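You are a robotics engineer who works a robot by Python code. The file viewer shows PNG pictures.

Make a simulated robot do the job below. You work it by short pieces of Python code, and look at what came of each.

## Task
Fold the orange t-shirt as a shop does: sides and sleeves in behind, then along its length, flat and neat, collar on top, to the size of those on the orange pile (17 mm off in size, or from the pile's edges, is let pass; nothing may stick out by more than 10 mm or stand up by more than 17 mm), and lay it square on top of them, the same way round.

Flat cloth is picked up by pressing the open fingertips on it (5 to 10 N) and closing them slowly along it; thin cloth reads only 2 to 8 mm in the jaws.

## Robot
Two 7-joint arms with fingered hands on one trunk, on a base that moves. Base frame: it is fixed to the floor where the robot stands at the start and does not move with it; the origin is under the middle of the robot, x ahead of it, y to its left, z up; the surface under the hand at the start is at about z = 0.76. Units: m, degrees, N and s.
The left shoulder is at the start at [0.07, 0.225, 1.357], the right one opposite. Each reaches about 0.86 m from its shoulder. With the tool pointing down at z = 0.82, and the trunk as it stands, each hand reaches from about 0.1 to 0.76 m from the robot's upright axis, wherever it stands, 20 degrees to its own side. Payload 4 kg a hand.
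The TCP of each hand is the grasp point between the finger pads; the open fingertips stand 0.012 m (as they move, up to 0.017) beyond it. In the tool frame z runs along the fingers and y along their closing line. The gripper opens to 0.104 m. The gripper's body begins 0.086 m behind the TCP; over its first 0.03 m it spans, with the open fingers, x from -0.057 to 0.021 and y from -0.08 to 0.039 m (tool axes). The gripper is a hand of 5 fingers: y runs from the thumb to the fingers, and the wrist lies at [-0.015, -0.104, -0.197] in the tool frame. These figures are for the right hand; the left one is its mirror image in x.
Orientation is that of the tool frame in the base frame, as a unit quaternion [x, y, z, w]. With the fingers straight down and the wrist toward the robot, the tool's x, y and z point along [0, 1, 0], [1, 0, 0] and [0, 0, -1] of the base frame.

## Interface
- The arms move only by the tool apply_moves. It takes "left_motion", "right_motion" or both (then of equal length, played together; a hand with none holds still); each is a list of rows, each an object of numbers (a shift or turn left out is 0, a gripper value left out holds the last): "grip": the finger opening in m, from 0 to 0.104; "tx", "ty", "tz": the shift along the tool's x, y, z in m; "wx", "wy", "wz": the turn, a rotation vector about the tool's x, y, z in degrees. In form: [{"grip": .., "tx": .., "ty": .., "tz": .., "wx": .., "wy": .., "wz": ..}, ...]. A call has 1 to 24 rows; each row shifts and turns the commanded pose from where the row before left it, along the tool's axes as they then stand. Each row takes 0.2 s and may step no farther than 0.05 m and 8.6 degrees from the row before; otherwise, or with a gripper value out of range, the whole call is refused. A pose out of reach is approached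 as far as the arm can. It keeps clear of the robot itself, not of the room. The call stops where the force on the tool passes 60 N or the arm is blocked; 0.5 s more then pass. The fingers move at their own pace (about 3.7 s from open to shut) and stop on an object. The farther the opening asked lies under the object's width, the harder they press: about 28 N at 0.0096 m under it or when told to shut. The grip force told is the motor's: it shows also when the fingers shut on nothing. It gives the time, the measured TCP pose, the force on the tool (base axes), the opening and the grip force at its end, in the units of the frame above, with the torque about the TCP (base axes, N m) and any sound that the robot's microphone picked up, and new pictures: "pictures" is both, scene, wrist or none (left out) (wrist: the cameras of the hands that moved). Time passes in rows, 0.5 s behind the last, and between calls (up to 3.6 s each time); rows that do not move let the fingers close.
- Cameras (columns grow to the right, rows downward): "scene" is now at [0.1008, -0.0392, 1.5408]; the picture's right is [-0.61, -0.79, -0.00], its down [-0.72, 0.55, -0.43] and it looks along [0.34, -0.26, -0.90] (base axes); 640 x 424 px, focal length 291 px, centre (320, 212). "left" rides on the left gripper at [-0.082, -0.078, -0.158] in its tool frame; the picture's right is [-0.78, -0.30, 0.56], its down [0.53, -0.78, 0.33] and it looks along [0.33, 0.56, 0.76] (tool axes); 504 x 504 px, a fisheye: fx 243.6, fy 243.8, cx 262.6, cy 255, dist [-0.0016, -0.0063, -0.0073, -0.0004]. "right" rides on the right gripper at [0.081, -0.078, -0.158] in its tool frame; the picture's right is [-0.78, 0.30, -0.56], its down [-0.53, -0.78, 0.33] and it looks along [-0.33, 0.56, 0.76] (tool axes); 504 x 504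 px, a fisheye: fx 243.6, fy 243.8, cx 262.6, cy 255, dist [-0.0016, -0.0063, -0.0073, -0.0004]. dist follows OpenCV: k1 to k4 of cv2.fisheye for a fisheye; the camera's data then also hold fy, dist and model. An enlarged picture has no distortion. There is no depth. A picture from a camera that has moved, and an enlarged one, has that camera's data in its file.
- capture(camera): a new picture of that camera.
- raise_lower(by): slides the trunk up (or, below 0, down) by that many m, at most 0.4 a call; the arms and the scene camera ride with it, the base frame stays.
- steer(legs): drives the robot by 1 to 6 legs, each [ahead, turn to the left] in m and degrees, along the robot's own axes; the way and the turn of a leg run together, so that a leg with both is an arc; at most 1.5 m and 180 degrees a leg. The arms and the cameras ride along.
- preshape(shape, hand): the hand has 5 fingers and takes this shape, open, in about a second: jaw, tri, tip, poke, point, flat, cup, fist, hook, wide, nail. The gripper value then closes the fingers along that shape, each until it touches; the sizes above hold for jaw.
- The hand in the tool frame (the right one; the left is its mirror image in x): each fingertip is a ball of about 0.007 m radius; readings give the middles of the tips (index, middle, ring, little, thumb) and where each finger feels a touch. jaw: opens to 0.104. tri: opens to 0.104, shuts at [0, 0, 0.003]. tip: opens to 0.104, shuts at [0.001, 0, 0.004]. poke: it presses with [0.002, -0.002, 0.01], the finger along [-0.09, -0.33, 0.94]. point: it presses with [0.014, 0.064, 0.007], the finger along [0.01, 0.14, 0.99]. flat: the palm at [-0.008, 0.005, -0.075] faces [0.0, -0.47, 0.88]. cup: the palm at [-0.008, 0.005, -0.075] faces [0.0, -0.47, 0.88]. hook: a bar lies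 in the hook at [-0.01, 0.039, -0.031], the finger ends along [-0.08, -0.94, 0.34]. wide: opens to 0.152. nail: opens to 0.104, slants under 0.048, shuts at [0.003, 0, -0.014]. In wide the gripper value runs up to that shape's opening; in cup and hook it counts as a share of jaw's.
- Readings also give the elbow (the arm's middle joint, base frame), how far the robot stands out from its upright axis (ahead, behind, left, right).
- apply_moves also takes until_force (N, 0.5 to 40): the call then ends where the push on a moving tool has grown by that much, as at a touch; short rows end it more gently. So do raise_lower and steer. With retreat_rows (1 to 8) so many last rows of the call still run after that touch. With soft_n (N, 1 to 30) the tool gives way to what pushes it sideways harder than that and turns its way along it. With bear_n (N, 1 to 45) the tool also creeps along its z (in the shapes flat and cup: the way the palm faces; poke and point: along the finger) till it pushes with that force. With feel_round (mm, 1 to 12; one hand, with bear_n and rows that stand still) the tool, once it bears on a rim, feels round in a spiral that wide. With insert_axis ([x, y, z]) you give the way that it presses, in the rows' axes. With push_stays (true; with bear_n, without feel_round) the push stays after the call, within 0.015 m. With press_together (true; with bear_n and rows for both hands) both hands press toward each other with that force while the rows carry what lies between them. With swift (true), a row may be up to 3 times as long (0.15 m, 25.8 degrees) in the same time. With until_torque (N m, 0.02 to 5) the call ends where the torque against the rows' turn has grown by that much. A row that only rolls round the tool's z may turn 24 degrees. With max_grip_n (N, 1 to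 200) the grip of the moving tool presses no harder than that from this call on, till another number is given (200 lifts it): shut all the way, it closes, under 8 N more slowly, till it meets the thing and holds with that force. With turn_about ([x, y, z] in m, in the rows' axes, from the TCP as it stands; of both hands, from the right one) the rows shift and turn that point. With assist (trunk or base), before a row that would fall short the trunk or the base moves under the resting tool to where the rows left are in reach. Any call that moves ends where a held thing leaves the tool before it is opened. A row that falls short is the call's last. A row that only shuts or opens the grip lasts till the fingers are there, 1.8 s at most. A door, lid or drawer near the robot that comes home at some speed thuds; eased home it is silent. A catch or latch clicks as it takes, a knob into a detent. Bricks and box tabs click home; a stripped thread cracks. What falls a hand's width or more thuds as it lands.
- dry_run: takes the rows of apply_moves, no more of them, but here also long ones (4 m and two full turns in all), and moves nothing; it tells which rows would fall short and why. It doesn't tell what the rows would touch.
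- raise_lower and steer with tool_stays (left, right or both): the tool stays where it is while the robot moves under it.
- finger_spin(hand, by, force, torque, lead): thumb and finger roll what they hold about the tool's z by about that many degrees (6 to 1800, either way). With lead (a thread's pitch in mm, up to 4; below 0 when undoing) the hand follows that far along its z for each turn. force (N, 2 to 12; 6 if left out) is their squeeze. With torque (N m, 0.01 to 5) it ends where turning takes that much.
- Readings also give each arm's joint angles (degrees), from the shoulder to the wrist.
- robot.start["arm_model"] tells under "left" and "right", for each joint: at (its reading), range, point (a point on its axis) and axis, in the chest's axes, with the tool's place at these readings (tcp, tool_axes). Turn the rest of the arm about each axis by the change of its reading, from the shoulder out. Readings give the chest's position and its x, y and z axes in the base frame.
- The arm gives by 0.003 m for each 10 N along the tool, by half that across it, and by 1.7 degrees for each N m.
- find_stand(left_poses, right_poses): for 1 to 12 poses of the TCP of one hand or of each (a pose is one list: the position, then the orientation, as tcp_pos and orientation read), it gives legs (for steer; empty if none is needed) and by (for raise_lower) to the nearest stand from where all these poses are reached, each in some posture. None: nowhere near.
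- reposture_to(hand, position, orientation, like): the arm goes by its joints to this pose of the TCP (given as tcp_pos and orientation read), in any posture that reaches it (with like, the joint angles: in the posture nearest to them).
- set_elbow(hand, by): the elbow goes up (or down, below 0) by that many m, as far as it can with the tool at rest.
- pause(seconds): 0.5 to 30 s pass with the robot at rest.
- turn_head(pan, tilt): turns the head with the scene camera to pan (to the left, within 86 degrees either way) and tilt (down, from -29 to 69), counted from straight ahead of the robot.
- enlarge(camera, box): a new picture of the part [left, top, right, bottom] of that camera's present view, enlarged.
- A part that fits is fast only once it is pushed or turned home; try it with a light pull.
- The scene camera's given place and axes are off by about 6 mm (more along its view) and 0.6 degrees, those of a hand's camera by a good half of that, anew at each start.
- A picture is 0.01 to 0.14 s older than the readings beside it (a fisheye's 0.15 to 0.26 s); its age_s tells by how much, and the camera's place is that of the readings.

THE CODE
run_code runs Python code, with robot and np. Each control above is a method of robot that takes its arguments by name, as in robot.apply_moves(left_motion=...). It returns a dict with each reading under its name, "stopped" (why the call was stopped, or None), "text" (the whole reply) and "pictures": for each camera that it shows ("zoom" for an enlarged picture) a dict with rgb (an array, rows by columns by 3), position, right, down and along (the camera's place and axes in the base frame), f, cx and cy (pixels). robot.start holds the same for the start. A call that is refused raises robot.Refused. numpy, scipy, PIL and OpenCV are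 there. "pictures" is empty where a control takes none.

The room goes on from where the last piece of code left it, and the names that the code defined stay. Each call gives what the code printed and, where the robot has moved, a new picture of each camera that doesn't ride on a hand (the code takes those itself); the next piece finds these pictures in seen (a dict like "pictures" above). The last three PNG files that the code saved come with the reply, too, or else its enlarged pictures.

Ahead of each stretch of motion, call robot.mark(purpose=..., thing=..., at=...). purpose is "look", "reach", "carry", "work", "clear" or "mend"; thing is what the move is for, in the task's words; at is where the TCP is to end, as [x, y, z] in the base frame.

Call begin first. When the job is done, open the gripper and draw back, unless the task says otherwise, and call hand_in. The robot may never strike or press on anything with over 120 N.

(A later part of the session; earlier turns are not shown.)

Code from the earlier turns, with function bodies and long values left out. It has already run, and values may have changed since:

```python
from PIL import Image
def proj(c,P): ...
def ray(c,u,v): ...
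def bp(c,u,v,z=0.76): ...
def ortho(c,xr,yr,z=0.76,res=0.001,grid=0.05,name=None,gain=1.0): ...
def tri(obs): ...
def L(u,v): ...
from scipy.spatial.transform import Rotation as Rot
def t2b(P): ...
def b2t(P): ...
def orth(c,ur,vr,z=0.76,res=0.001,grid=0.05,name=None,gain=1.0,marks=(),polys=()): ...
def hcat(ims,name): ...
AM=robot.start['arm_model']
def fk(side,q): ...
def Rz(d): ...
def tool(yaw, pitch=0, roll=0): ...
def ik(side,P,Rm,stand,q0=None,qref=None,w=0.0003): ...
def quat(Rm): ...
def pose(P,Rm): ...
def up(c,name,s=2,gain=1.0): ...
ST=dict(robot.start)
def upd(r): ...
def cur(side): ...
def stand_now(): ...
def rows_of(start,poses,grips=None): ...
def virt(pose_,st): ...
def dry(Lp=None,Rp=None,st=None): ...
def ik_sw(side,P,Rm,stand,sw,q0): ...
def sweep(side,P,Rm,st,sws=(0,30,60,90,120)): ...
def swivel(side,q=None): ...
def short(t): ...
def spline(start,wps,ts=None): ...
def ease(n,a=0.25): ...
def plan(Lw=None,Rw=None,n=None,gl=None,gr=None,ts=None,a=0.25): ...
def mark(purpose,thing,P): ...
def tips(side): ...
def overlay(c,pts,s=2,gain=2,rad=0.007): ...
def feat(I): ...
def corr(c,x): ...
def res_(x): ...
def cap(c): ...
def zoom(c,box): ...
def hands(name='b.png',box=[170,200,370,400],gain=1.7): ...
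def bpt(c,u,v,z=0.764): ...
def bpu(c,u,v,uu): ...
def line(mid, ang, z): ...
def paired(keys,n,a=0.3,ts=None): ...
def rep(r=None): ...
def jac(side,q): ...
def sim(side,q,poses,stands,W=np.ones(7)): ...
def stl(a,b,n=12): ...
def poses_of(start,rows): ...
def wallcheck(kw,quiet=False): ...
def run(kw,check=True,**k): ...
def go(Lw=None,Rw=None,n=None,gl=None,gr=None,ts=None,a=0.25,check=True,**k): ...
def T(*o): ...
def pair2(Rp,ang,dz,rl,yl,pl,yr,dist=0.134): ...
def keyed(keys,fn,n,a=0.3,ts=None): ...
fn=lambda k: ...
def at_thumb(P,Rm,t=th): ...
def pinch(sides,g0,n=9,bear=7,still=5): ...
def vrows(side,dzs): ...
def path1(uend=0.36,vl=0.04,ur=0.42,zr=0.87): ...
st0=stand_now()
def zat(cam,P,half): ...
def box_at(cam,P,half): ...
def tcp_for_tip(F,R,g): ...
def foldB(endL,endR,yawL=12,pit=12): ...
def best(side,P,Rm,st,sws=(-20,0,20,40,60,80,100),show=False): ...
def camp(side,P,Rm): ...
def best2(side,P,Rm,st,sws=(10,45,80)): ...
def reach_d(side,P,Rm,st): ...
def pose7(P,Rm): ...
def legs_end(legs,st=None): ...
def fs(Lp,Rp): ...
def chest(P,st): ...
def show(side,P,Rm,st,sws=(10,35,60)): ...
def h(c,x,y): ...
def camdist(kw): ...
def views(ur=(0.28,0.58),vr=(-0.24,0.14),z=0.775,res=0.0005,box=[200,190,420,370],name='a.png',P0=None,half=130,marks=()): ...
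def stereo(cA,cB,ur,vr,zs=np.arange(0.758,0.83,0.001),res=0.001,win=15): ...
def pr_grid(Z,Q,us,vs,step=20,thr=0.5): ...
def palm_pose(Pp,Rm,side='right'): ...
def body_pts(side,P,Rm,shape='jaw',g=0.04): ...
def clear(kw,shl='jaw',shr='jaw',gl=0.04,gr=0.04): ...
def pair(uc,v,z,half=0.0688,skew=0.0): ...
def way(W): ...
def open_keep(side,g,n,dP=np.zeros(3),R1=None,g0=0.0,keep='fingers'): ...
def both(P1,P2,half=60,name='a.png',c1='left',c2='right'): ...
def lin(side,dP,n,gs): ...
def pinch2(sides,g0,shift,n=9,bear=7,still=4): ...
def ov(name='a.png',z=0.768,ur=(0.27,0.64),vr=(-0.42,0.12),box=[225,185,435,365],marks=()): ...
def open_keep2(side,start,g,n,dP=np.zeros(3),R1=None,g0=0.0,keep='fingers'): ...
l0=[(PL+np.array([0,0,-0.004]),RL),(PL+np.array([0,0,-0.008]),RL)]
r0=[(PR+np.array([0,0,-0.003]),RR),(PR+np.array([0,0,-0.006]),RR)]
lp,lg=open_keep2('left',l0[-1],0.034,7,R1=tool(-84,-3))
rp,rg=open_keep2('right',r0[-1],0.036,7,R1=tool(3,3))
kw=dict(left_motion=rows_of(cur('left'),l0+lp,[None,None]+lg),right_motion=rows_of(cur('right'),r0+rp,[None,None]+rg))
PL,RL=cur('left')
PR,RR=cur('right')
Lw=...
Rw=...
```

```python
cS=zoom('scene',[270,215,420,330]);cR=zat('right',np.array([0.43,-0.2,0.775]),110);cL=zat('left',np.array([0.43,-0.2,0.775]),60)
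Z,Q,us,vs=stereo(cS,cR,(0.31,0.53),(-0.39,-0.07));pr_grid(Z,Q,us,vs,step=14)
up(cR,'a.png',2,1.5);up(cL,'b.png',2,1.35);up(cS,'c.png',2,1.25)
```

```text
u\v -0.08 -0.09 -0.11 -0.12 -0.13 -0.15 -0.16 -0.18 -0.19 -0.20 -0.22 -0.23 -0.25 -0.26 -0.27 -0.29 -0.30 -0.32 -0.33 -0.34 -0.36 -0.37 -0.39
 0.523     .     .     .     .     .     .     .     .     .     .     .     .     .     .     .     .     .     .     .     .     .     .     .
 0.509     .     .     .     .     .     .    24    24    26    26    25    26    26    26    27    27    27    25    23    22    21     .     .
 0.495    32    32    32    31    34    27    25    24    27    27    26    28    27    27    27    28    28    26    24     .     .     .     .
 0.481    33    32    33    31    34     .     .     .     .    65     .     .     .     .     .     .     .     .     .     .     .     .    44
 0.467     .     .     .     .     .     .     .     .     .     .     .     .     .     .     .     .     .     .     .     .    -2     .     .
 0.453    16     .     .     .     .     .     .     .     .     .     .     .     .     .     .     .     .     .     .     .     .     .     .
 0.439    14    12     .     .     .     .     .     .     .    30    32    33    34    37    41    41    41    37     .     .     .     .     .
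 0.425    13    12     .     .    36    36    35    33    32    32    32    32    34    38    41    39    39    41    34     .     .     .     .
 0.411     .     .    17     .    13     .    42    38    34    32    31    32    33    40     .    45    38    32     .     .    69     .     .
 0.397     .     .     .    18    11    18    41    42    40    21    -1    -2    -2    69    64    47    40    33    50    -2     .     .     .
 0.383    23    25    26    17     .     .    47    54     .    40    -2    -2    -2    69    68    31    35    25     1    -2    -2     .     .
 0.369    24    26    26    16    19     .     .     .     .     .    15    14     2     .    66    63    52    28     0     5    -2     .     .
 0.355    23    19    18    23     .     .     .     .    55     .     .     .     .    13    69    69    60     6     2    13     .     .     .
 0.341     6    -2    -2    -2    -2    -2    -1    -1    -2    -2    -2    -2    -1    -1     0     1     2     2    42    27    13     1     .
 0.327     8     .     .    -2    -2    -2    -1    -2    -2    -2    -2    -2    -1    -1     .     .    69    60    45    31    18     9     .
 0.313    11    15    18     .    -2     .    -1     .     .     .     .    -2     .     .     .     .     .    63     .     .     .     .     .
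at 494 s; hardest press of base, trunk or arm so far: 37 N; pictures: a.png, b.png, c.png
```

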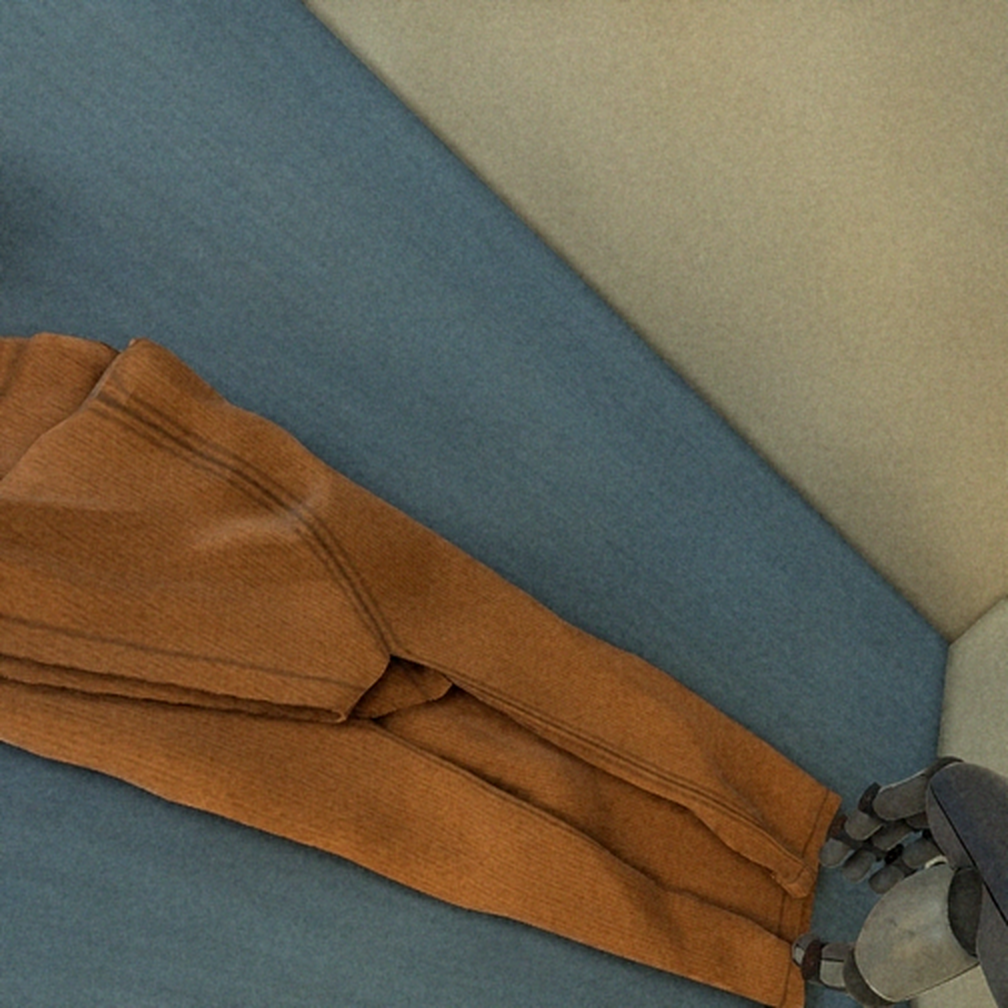

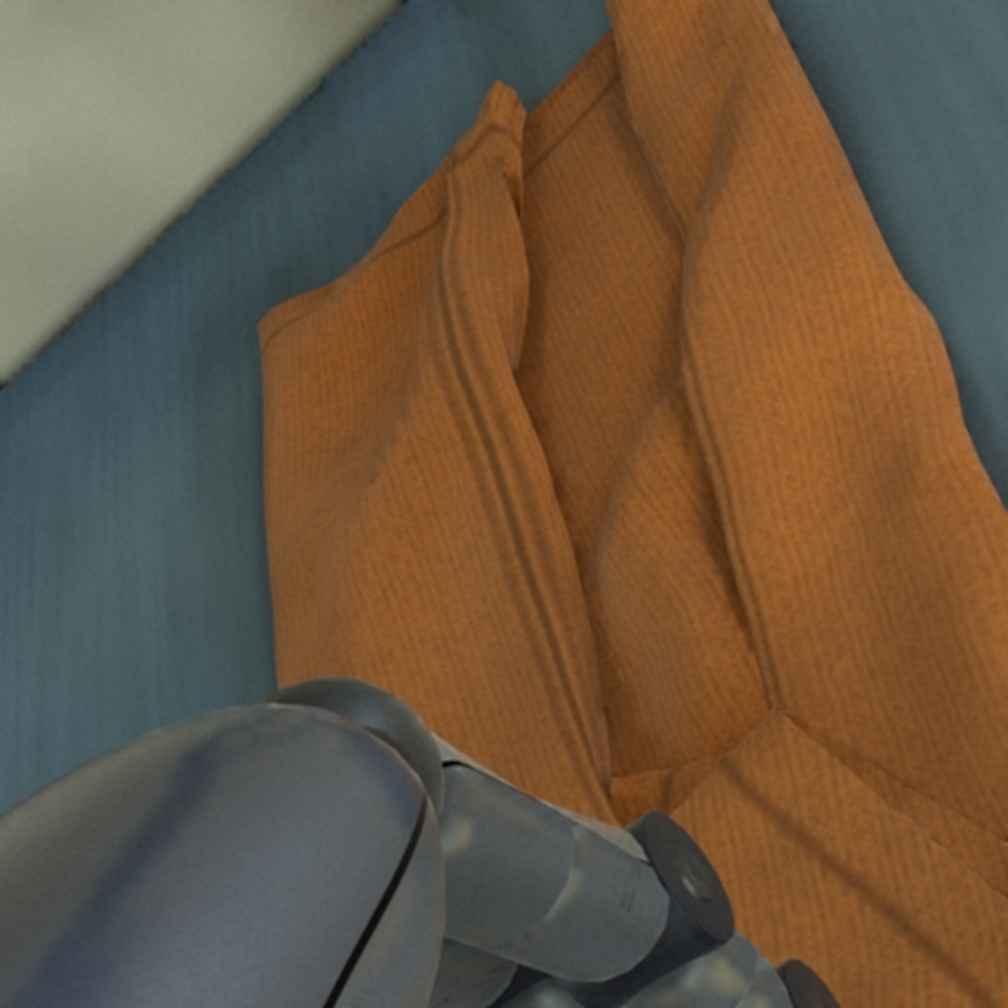

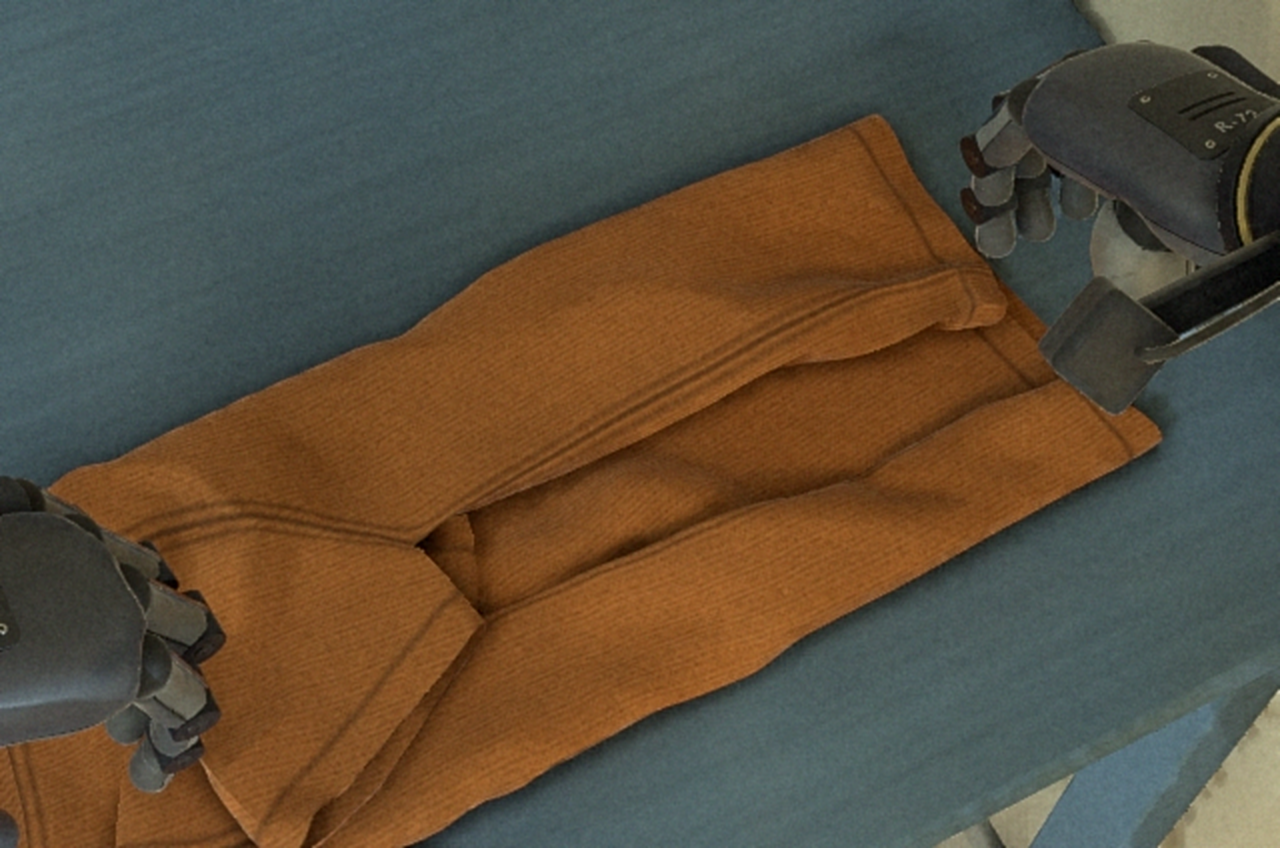

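```python
Rk=tool(0,-6)
mark('work','orange t-shirt, far side fold',[0.443,-0.208,0.787])
Rw=[(np.array([0.43,-0.26,0.845]),tool(-1,-2)),(np.array([0.468,-0.212,0.82]),Rk),(np.array([0.469,-0.208,0.7875]),Rk),(np.array([0.444,-0.208,0.7865]),Rk)]
kw=plan(None,Rw[:3],n=11,ts=[0,0.38,0.72,1])
kw['right_motion']+=rows_of(Rw[2],[(Rw[2][0]+(Rw[3][0]-Rw[2][0])*s,Rk) for s in(0.1,0.3,0.55,0.8,1.0)])
print(clear(kw))
r=run(kw)
print(np.round(tips('right'),3))
cs=views(ur=(0.28,0.60),vr=(-0.42,0.12),box=[225,185,435,365],z=0.78)
```

```text
[0.222 0.206 0.182 0.159 0.138 0.116 0.1   0.093 0.087 0.085 0.084 0.084 0.083 0.082 0.082 0.082]
  pred elbow min v -0.321 z 0.960, wrist min v -0.341 [  8.  13. -21.  97.  12. -69.   7.]
t 497.8 stopped: None stand [ -0.001   0.064 -15.108   1.276]
  l [0.3639 0.0265 0.843 ] yaw -84.0 tilt 0.2 w 0.0342 gf 0.1 F [0.3 1.2 1.4] elb [0.348 0.437 1.104] q [ 44.  46. -85. 118.  44. -44.   8.]
  r [ 0.4441 -0.208   0.7864] yaw 0.0 tilt 6.0 w 0.0367 gf 0.1 F [ 2.2 -0.1 -0.5] elb [ 0.054 -0.262  0.962] q [  9.  15. -22.  97.  12. -69.   9.]
  !! hardest press of base, trunk or arm so far: 37 N
[[ 0.468 -0.201  0.78 ]
 [ 0.469 -0.22   0.779]
 [ 0.47  -0.236  0.784]
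 [ 0.473 -0.25   0.796]
 [ 0.418 -0.208  0.786]]
at 498 s; hardest press of base, trunk or arm so far: 37 N; pictures: scene, a.png, c.png
```

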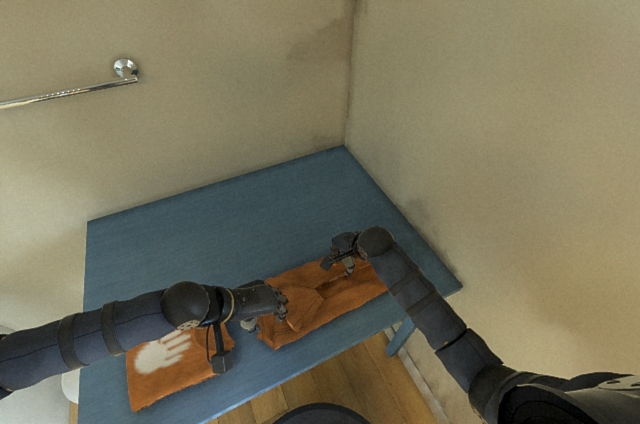

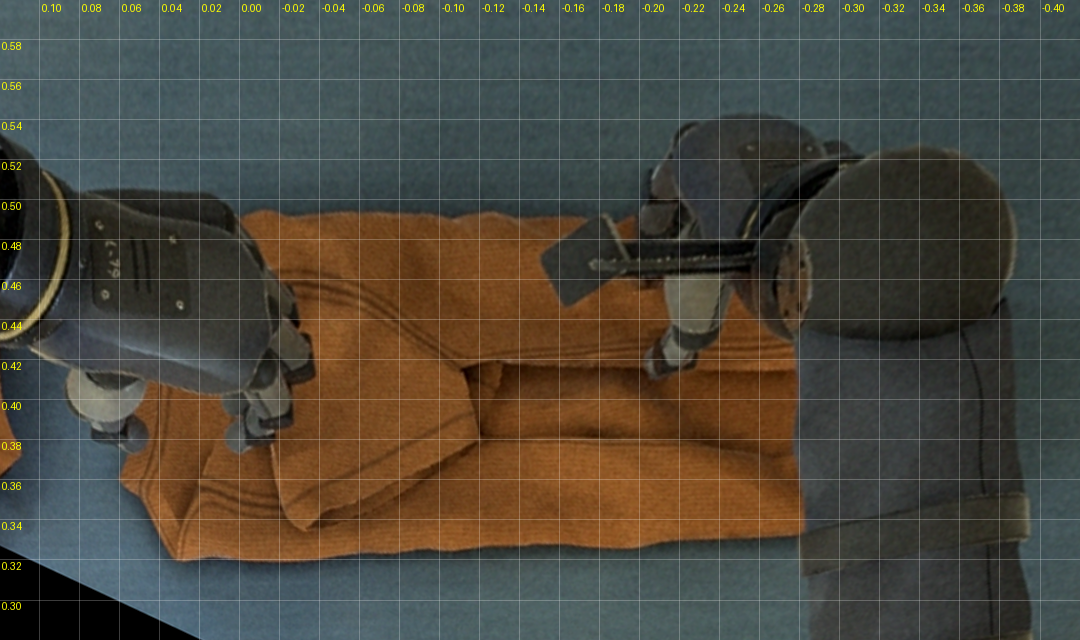

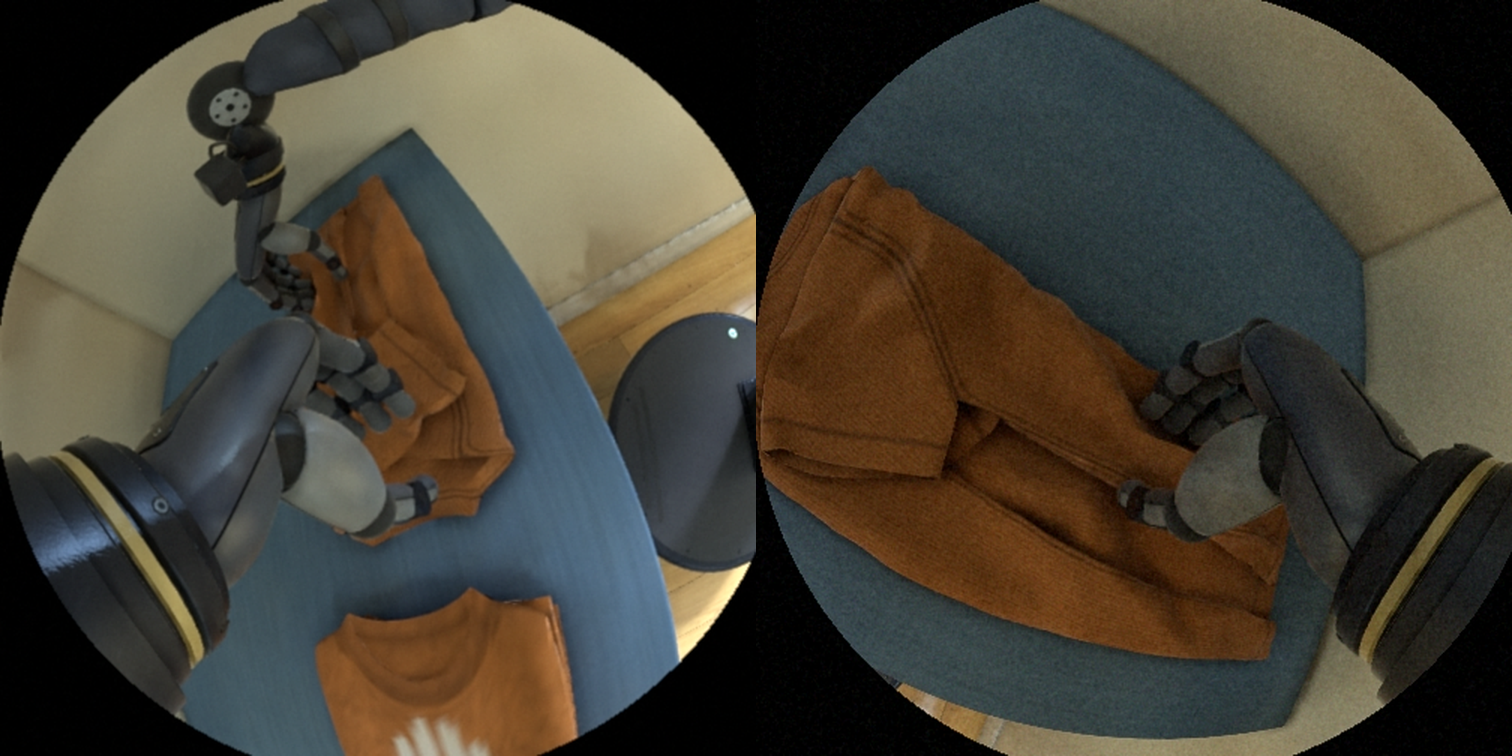

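```python
RLh=tool(-97,3,-10);RRh=tool(-81,3,10)
PLh=np.array([0.495,-0.358,0.777]);PRh=np.array([0.357,-0.372,0.777])
for st in [(-0.001,0.064,-47,1.23),(-0.001,0.064,-52,1.23),(0.0,0.04,-48,1.23)]:
    show('left',PLh,RLh,st);show('right',PRh,RRh,st)
print(ST.keys())
```

```text
left [ 0.495 -0.358  0.777] [ -0.     0.06 -47.     1.23] d 0.605 wrist [ 0.56 -0.25  0.96] in chest [ 0.61  0.19 -0.27]
     10 [ 42.   2. -12.  46.  45. -66. -48.] e 0.000 [ 0.37 -0.    1.  ] [ 0.3   0.23 -0.23] m 25
     35 [ 46.  10. -35.  46.  65. -57. -42.] e 0.000 [0.41 0.02 1.01] [ 0.31  0.27 -0.22] m 33
     60 [ 53.  17. -60.  46.  86. -48. -39.] e 0.000 [0.45 0.03 1.04] [ 0.33  0.3  -0.19] m 40
right [ 0.357 -0.372  0.777] [ -0.     0.06 -47.     1.23] d 0.505 wrist [ 0.29 -0.27  0.96] in chest [ 0.44 -0.01 -0.27]
     10 [ 19.  -3. -36.  84. -26. -79.  74.] e 0.000 [-0.01 -0.21  0.92] [ 0.19 -0.19 -0.31] m 20
     35 [ 30.   8. -56.  84. -10. -84.  90.] e 0.000 [-0.02 -0.29  0.95] [ 0.25 -0.25 -0.28] m 31
     60 [ 46.  14. -78.  84.   6. -85. 108.] e 0.000 [-0.   -0.35  1.01] [ 0.3  -0.29 -0.22] m 30
left [ 0.495 -0.358  0.777] [ -0.     0.06 -52.     1.23] d 0.587 wrist [ 0.56 -0.25  0.96] in chest [ 0.59  0.25 -0.27]
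     10 [ 37.   6.  -7.  55.  44. -68. -46.] e 0.000 [ 0.37 -0.    0.98] [ 0.28  0.26 -0.25] m 29
     35 [ 40.  16. -30.  55.  63. -59. -38.] e 0.000 [0.42 0.03 1.  ] [ 0.29  0.31 -0.23] m 39
     60 [ 48.  24. -55.  55.  82. -48. -34.] e 0.000 [0.46 0.04 1.03] [ 0.31  0.35 -0.2 ] m 47
right [ 0.357 -0.372  0.777] [ -0.     0.06 -52.     1.23] d 0.522 wrist [ 0.29 -0.27  0.96] in chest [ 0.44  0.03 -0.27]
     10 [ 22.  -7. -40.  78. -26. -77.  74.] e 0.000 [-0.01 -0.2   0.93] [ 0.2  -0.17 -0.3 ] m 16
     35 [ 33.   3. -59.  78. -10. -82.  90.] e 0.000 [-0.02 -0.28  0.96] [ 0.26 -0.23 -0.27] m 26
     60 [ 47.   8. -80.  78.   7. -82. 106.] e 0.000 [-0.01 -0.34  1.01] [ 0.31 -0.25 -0.22] m 31
left [ 0.495 -0.358  0.777] [  0.     0.04 -48.     1.23] d 0.584 wrist [ 0.56 -0.25  0.96] in chest [ 0.59  0.22 -0.27]
     10 [ 36.   4.  -9.  56.  44. -69. -47.] e 0.000 [ 0.37 -0.    0.98] [ 0.28  0.25 -0.25] m 27
     35 [ 40.  15. -32.  56.  63. -60. -39.] e 0.000 [0.42 0.02 0.99] [ 0.29  0.3  -0.24] m 38
     60 [ 49.  23. -57.  56.  82. -48. -34.] e 0.000 [0.46 0.04 1.03] [ 0.31  0.34 -0.2 ] m 46
right [ 0.357 -0.372  0.777] [  0.     0.04 -48.     1.23] d 0.502 wrist [ 0.29 -0.27  0.96] in chest [ 0.42  0.01 -0.27]
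     10 [ 18.  -4. -40.  84. -27. -81.  76.] e 0.000 [-0.01 -0.23  0.92] [ 0.19 -0.19 -0.31] m 19
     35 [ 31.   6. -59.  84. -11. -86.  93.] e 0.000 [-0.02 -0.31  0.95] [ 0.25 -0.24 -0.28] m 29
     60 [ 46.  12. -81.  84.   6. -87. 110.] e 0.000 [ 0.   -0.37  1.01] [ 0.31 -0.27 -0.22] m 28
dict_keys(['stopped', 'text', 'time_s', 'left_tcp_pos', 'left_orientation', 'left_wrist_force', 'left_torque', 'left_width', 'left_finger_force', 'left_shape', 'left_fingertips', 'left_joint angles', 'left_elbow', 'right_tcp_pos', 'right_orientation', 'right_wrist_force', 'right_torque', 'right_width', 'right_finger_force', 'right_shape', 'right_fingertips', 'right_joint angles', 'right_elbow', 'trunk travel left (down, up)', 'robot x, y, heading', 'stands out', 'chest position', 'chest axes', 'head pan, tilt', 'pictures', 'arm_model', "left joints allow a turn about the tool's z of", "right joints allow a turn about the tool's z of", 'cut short', 'left_mean force', 'right_mean force', 'the right forearm leant on something, up to 27 N', 'stopped in row 16 (right hand)', 'the right forearm leant on something, up to 39 N', 'hardest press of base, trunk or arm so far', 'right_touch', 'stopped in row 9 (right hand)', 'stopped in row 3 (right hand)', 'left_touch', 'right_still pressing with', 'stopped in row 6 (right hand)'])
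at 498 s; hardest press of base, trunk or arm so far: 37 N; pictures: none, as the robot has not moved
```

```python
PR,RR=cur('right')
Lw=[(np.array([0.40,-0.03,0.872]),tool(-87,1,-2)),(np.array([0.475,-0.13,0.872]),tool(-92,3,-7))]
Rw=[(PR+np.array([-0.003,-0.004,0.04]),tool(-5,-5,1)),(np.array([0.365,-0.29,0.868]),tool(-52,3,8))]
kw=plan(Lw,Rw,n=13,gl=0.042,gr=0.042,ts=[0,0.3,1])
print(clear(kw),camdist(kw))
# check the following base turn
st0=stand_now();sts=[(st0[0],st0[1],a,st0[3]) for a in np.linspace(st0[2],-50,12)]
for s,w in(('left',Lw),('right',Rw)):
    ps=poses_of(cur(s),kw[s+'_motion']);q,el=sim(s,ST[s+'_joint angles'],ps,[st0]*len(ps));q2,el2=sim(s,q,[w[-1]]*12,sts)
    print(s,np.round(q),np.round(q2),np.round(el2[[0,5,11]],3),np.round(chest(el2[-1],sts[-1]),2))
print(robot.dry_run(**kw)['text'][:300])
```

```text
Traceback (most recent call last):
  File "code224", line 4, in <module>
    kw=plan(Lw,Rw,n=13,gl=0.042,gr=0.042,ts=[0,0.3,1])
  File "code13", line 30, in plan
    raise ValueError('too long')
ValueError: too long
at 498 s; hardest press of base, trunk or arm so far: 37 N; pictures: none, as the robot has not moved
```

```python
kw=plan(Lw,Rw,gl=0.042,gr=0.042,ts=[0,0.25,1])
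print(len(kw['left_motion']),clear(kw),camdist(kw))
st0=stand_now();sts=[(st0[0],st0[1],a,st0[3]) for a in np.linspace(st0[2],-50,12)]
for s,w in(('left',Lw),('right',Rw)):
    ps=poses_of(cur(s),kw[s+'_motion']);q,el=sim(s,ST[s+'_joint angles'],ps,[st0]*len(ps));q2,el2=sim(s,q,[w[-1]]*12,sts)
    print(s,np.round(q),np.round(q2),np.round(el2[[0,5,11]],3),np.round(chest(el2[-1],sts[-1]),2))
print(robot.dry_run(**kw)['text'][:300])
print(AM['right']['range'])
```

```text
13 [0.078 0.068 0.053 0.042 0.039 0.043 0.052 0.064 0.078 0.091 0.1   0.106 0.108] [0.248 0.236 0.215 0.192 0.173 0.156 0.143 0.136 0.134 0.139 0.147 0.154 0.156]
left [ 59.  18. -81.  76.  85. -47. -27.] [ 46.  68. -77. 108.  76. -28.  -5.] [[0.413 0.271 1.113]
 [0.465 0.281 1.129]
 [0.513 0.268 1.183]] [ 0.17  0.53 -0.09]
right [ -9.   6.  -7. 123. -18. -80.  46.] [ 11. -10. -34.  96. -20. -74.  38.] [[-0.029 -0.196  0.949]
 [-0.025 -0.175  0.947]
 [-0.025 -0.148  0.963]] [ 0.15 -0.15 -0.31]
every row is in reach
left fingertips at the last pose, as now bent (base frame): [[0.387, -0.304, 0.87], [0.403, -0.31, 0.868], [0.419, -0.318, 0.869], [0.434, -0.324, 0.88], [0.411, -0.261, 0.867]]
right fingertips at the last pose, as now bent (base frame): [[0.258, -0.418, 0.866], [0.242, -0.424
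[[-66.0, 170.0], [-23.0, 147.0], [-147.0, 147.0], [2.0, 144.0], [-164.0, 164.0], [-115.0, 115.0], [-172.0, 172.0]]
at 498 s; hardest press of base, trunk or arm so far: 37 N; pictures: scene
```

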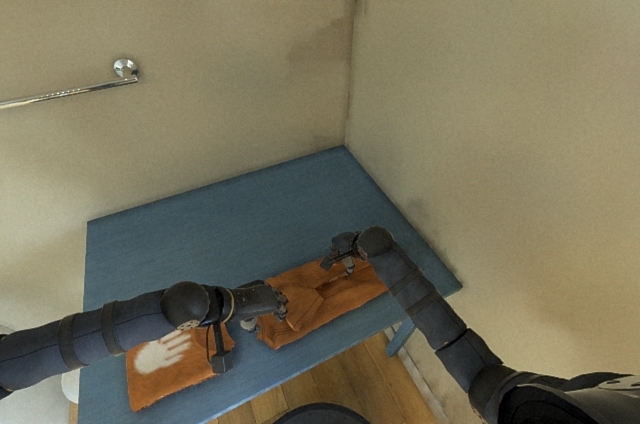

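```python
mark('reach','orange t-shirt, hem corners',[0.357,-0.372,0.777])
r=run(kw)
cs=views(ur=(0.28,0.60),vr=(-0.42,0.12),box=[225,185,435,365],z=0.78)
up(zat('left',np.array([0.44,0.0,0.78]),110),'b.png',2,1.35)
```

```text
pred elbow min v -0.263 z 0.949, wrist min v -0.226 [ -9.   6.  -7. 123. -18. -80.  46.]
t 500.9 stopped: None stand [ -0.001   0.064 -15.108   1.277]
  l [ 0.4751 -0.1297  0.8714] yaw -91.6 tilt 7.3 w 0.0414 gf 0.1 F [1.8 1.8 1.1] elb [0.412 0.272 1.112] q [ 59.  18. -81.  77.  84. -47. -27.]
  r [ 0.3651 -0.2899  0.8675] yaw -52.0 tilt 8.8 w 0.0414 gf 0.1 F [ 1.   0.6 -0.1] elb [-0.033 -0.235  0.955] q [ -8.  13. -11. 123. -15. -82.  53.]
  !! hardest press of base, trunk or arm so far: 37 N
at 501 s; hardest press of base, trunk or arm so far: 37 N; pictures: scene, a.png, c.png, b.png
```

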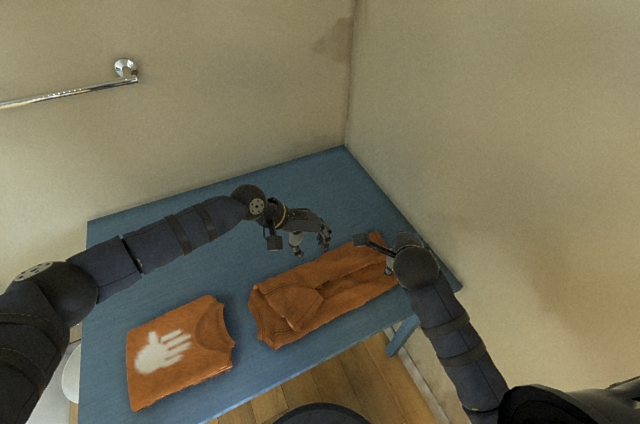

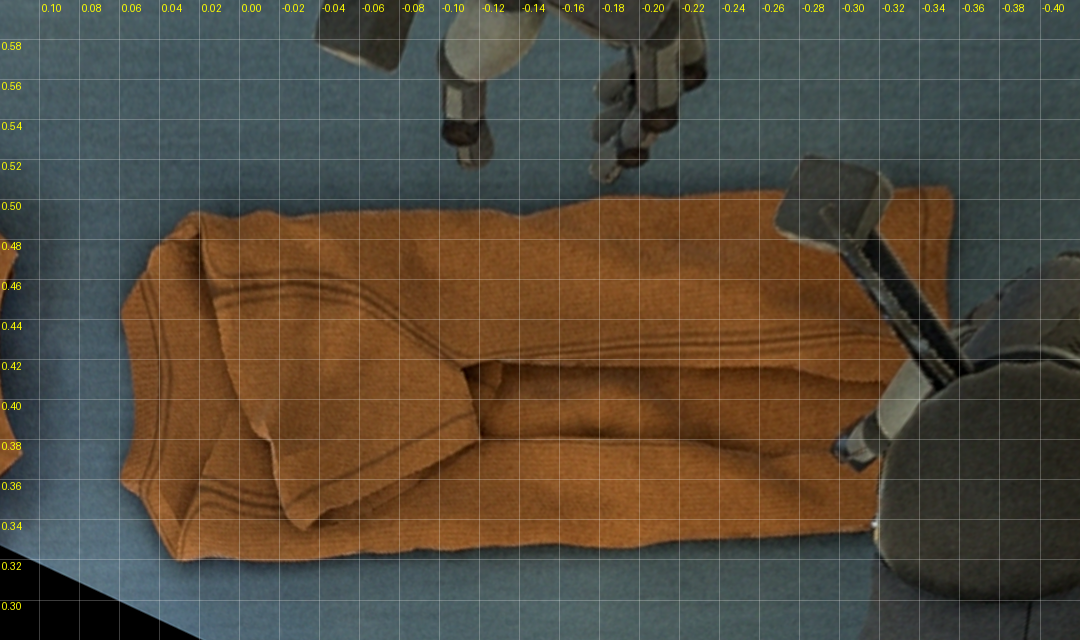

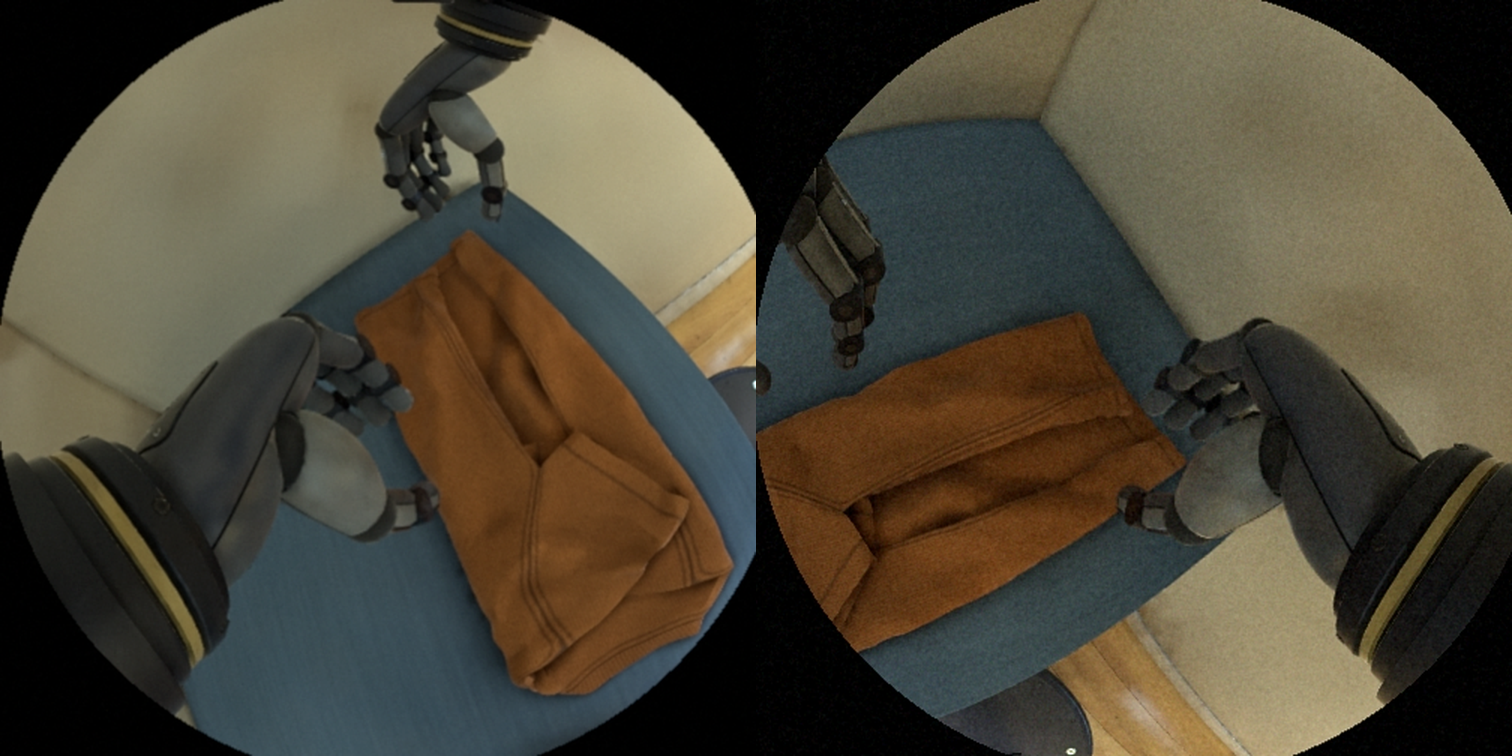

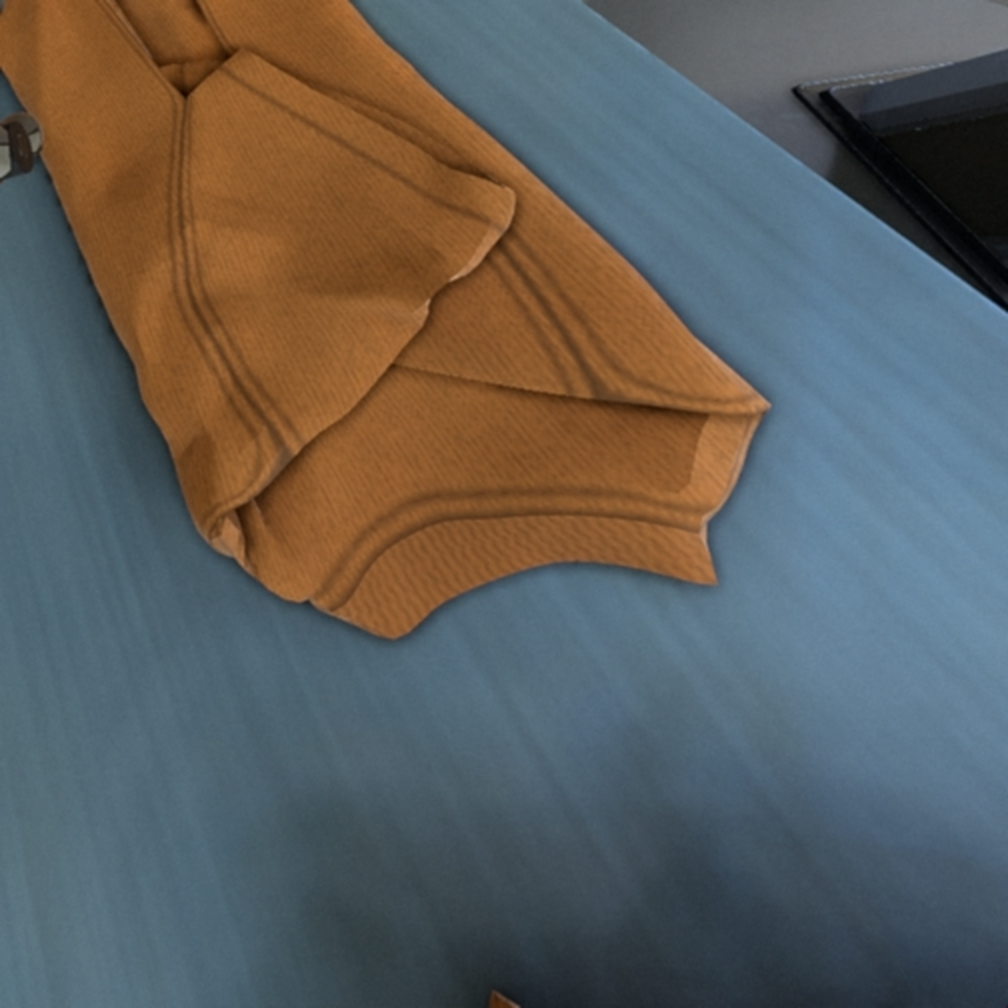

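```python
r=robot.steer(legs=[[0,-34]],tool_stays='both');rep(r)
r=robot.raise_lower(by=-0.04);rep(r)
cL=cap('left');cR=cap('right');cS=cap('scene')
I1=orth(cL,(0.30,0.54),(-0.42,-0.26),z=0.772,res=0.0004,grid=0.02,gain=1.3);I2=orth(cR,(0.30,0.54),(-0.42,-0.26),z=0.772,res=0.0004,grid=0.02,gain=1.6)
cS=zat('scene',np.array([0.42,-0.34,0.77]),45);I3=orth(cS,(0.30,0.54),(-0.42,-0.26),z=0.772,res=0.0004,grid=0.02,gain=1.3)
J=Image.new('RGB',(I1.width*3,I1.height));[J.paste(x,(i*I1.width,0)) for i,x in enumerate((I1,I2,I3))];J.save('a.png')
both(np.array([0.43,-0.36,0.77]),np.array([0.43,-0.36,0.77]),half=90,name='b.png')
```

```text
t 506.6 stopped: None stand [ -0.      0.064 -48.52    1.276]
  l [ 0.4768 -0.1256  0.8711] yaw -91.7 tilt 7.7 w 0.0414 gf 0.0 F [1.3 1.2 0. ] elb [0.509 0.276 1.178] q [ 46.  67. -77. 107.  77. -29.  -6.]
  r [ 0.3686 -0.2858  0.8673] yaw -51.4 tilt 8.5 w 0.0414 gf 0.0 F [-0.8 -1.3 -0.8] elb [-0.029 -0.176  0.962] q [ 14.  -6. -38.  97. -17. -76.  44.]
  !! hardest press of base, trunk or arm so far: 37 N
t 507.7 stopped: None stand [ -0.001   0.064 -48.502   1.237]
  l [ 0.4768 -0.1255  0.832 ] yaw -91.6 tilt 7.7 w 0.0414 gf 0.2 F [3.1 0.6 1.3] elb [0.508 0.275 1.139] q [ 46.  67. -77. 107.  77. -29.  -6.]
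  r [ 0.3692 -0.2856  0.8277] yaw -51.2 tilt 8.6 w 0.0414 gf 0.0 F [ 0.4 -0.5  0.6] elb [-0.027 -0.177  0.923] q [ 14.  -6. -38.  97. -17. -76.  44.]
  !! hardest press of base, trunk or arm so far: 37 N
at 508 s; hardest press of base, trunk or arm so far: 37 N; pictures: scene, a.png, b.png
```

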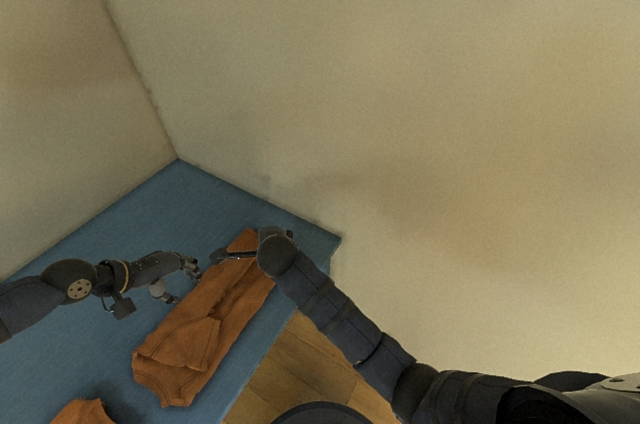

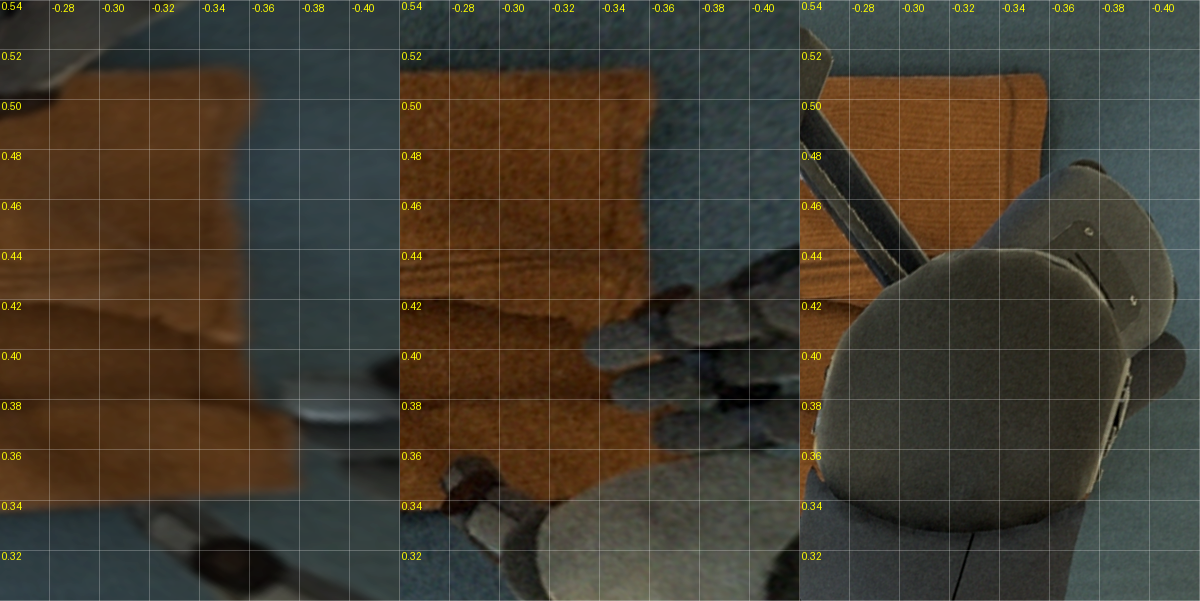

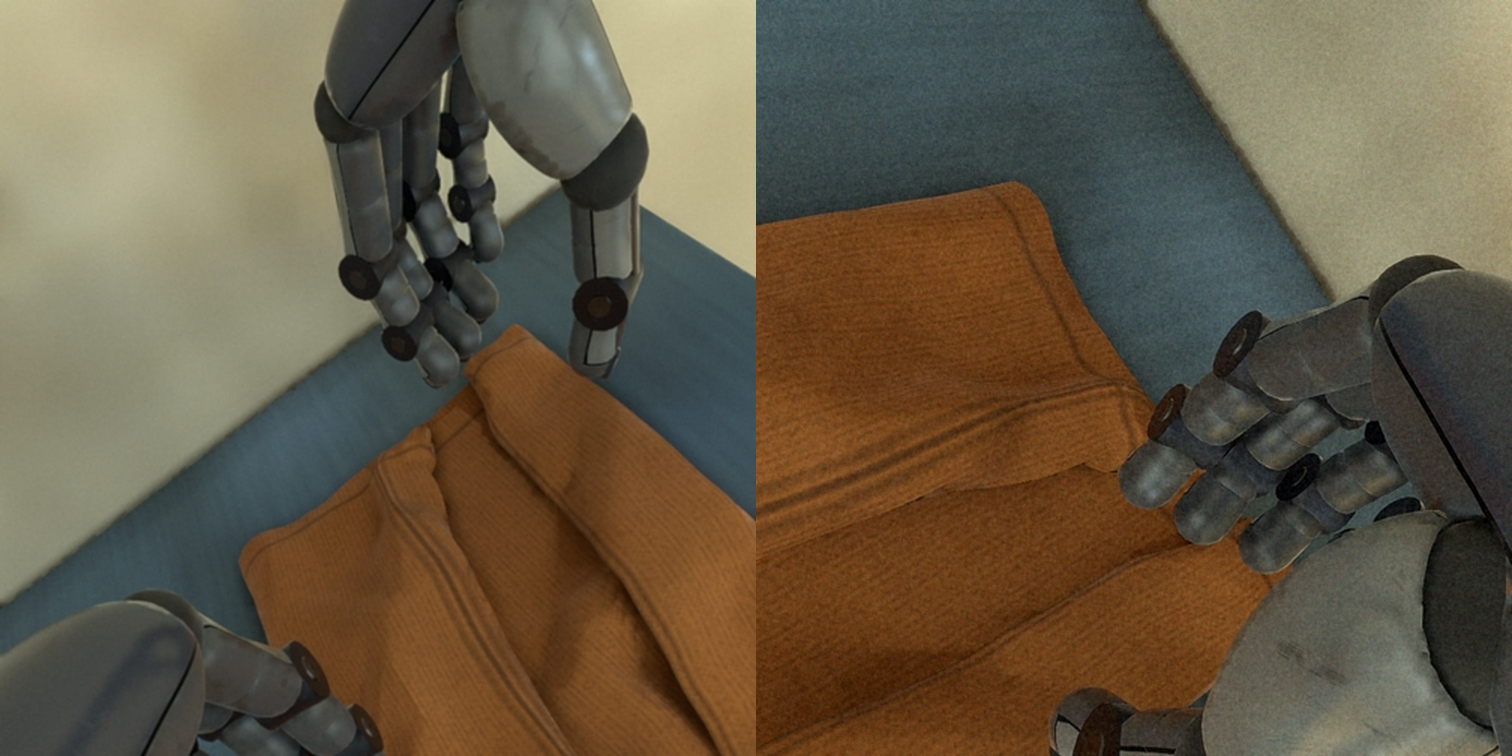

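```python
RLh=tool(-97,3,-12);RRh=tool(-81,3,12)
PLh=np.array([0.490,-0.357,0.779]);PRh=np.array([0.360,-0.371,0.779])
Lw=[(np.array([0.492,-0.27,0.835]),tool(-95,3,-11)),(PLh+np.array([0,0.002,0.032]),RLh),(PLh,RLh)]
Rw=[(np.array([0.358,-0.345,0.83]),tool(-71,3,11)),(PRh+np.array([0,0.001,0.032]),RRh),(PRh,RRh)]
kw=plan(Lw,Rw,n=14,gl=0.042,gr=0.042,ts=[0,0.42,0.76,1])
print(clear(kw),camdist(kw));print(robot.dry_run(**kw)['text'][:200]);wallcheck(kw)
for s,P,Rm in(('left',PLh,RLh),('right',PRh,RRh)):
    sx=-1 if s=='left' else 1
    print(s,np.round([P+Rm@np.array([t[0]*sx,t[1],t[2]]) for t in([0.006,0.028,0.005],[-0.011,0.028,0.006],[-0.028,0.028,0.002],[0,-0.028,0.003])],3),reach_d(s,P,Rm,stand_now()))
```

```text
[0.107 0.1   0.09  0.078 0.066 0.053 0.039 0.025 0.016 0.014 0.014 0.014 0.014 0.014] [0.154 0.148 0.138 0.126 0.114 0.102 0.088 0.074 0.065 0.063 0.063 0.063 0.063 0.063]
every row is in reach
left fingertips at the last pose, as now bent (base frame): [[0.32, -0.525, 0.777], [0.335, -0.532, 0.774], [0.35, -0.541, 0.773], [0.365, -0.549, 0.783], [0.351, -0.477, 0.774]]
  pred elbow min v -0.176 z 0.923, wrist min v -0.267 [ 15. -10. -29.  82. -32. -72.  69.]
left [[ 0.48  -0.384  0.777]
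 [ 0.496 -0.386  0.772]
 [ 0.513 -0.388  0.773]
 [ 0.493 -0.329  0.775]] 0.602920117889025
right [[ 0.371 -0.398  0.777]
 [ 0.355 -0.401  0.772]
 [ 0.338 -0.403  0.773]
 [ 0.356 -0.343  0.775]] 0.5101867386757566
at 508 s; hardest press of base, trunk or arm so far: 37 N; pictures: scene
```

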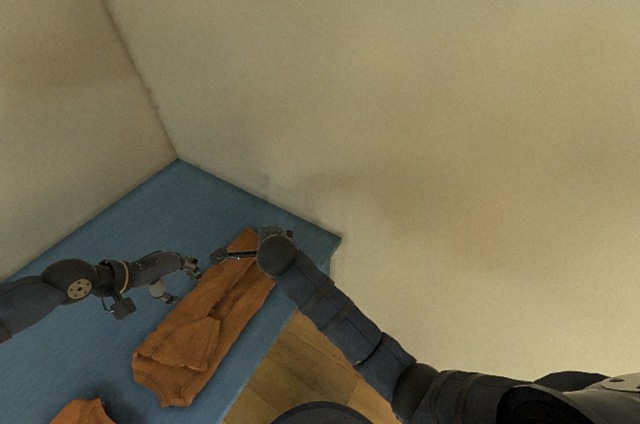

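```python
mark('reach','orange t-shirt, hem corners',PRh)
r=run(kw)
print(np.round(tips('left'),3));print(np.round(tips('right'),3))
both(cur('left')[0],cur('right')[0],half=70)
```

```text
pred elbow min v -0.176 z 0.923, wrist min v -0.267 [ 15. -10. -29.  82. -32. -72.  69.]
t 510.8 stopped: None stand [ -0.001   0.064 -48.507   1.237]
  l [ 0.4896 -0.3572  0.7786] yaw -97.0 tilt 12.2 w 0.0414 gf 0.1 F [0.4 0.4 1.2] elb [0.462 0.027 1.063] q [ 56.  20. -70.  48.  97. -44. -38.]
  r [ 0.3595 -0.3713  0.7786] yaw -81.0 tilt 12.3 w 0.0417 gf 0.1 F [ 0.2 -0.9  1.3] elb [-0.022 -0.237  0.938] q [ 23.   1. -44.  82. -20. -78.  81.]
  !! hardest press of base, trunk or arm so far: 37 N
[[ 0.479 -0.385  0.776]
 [ 0.496 -0.387  0.774]
 [ 0.514 -0.39   0.773]
 [ 0.53  -0.392  0.784]
 [ 0.492 -0.329  0.775]]
[[ 0.369 -0.398  0.777]
 [ 0.354 -0.401  0.774]
 [ 0.337 -0.405  0.774]
 [ 0.321 -0.408  0.783]
 [ 0.356 -0.343  0.774]]
at 511 s; hardest press of base, trunk or arm so far: 37 N; pictures: scene, a.png
```

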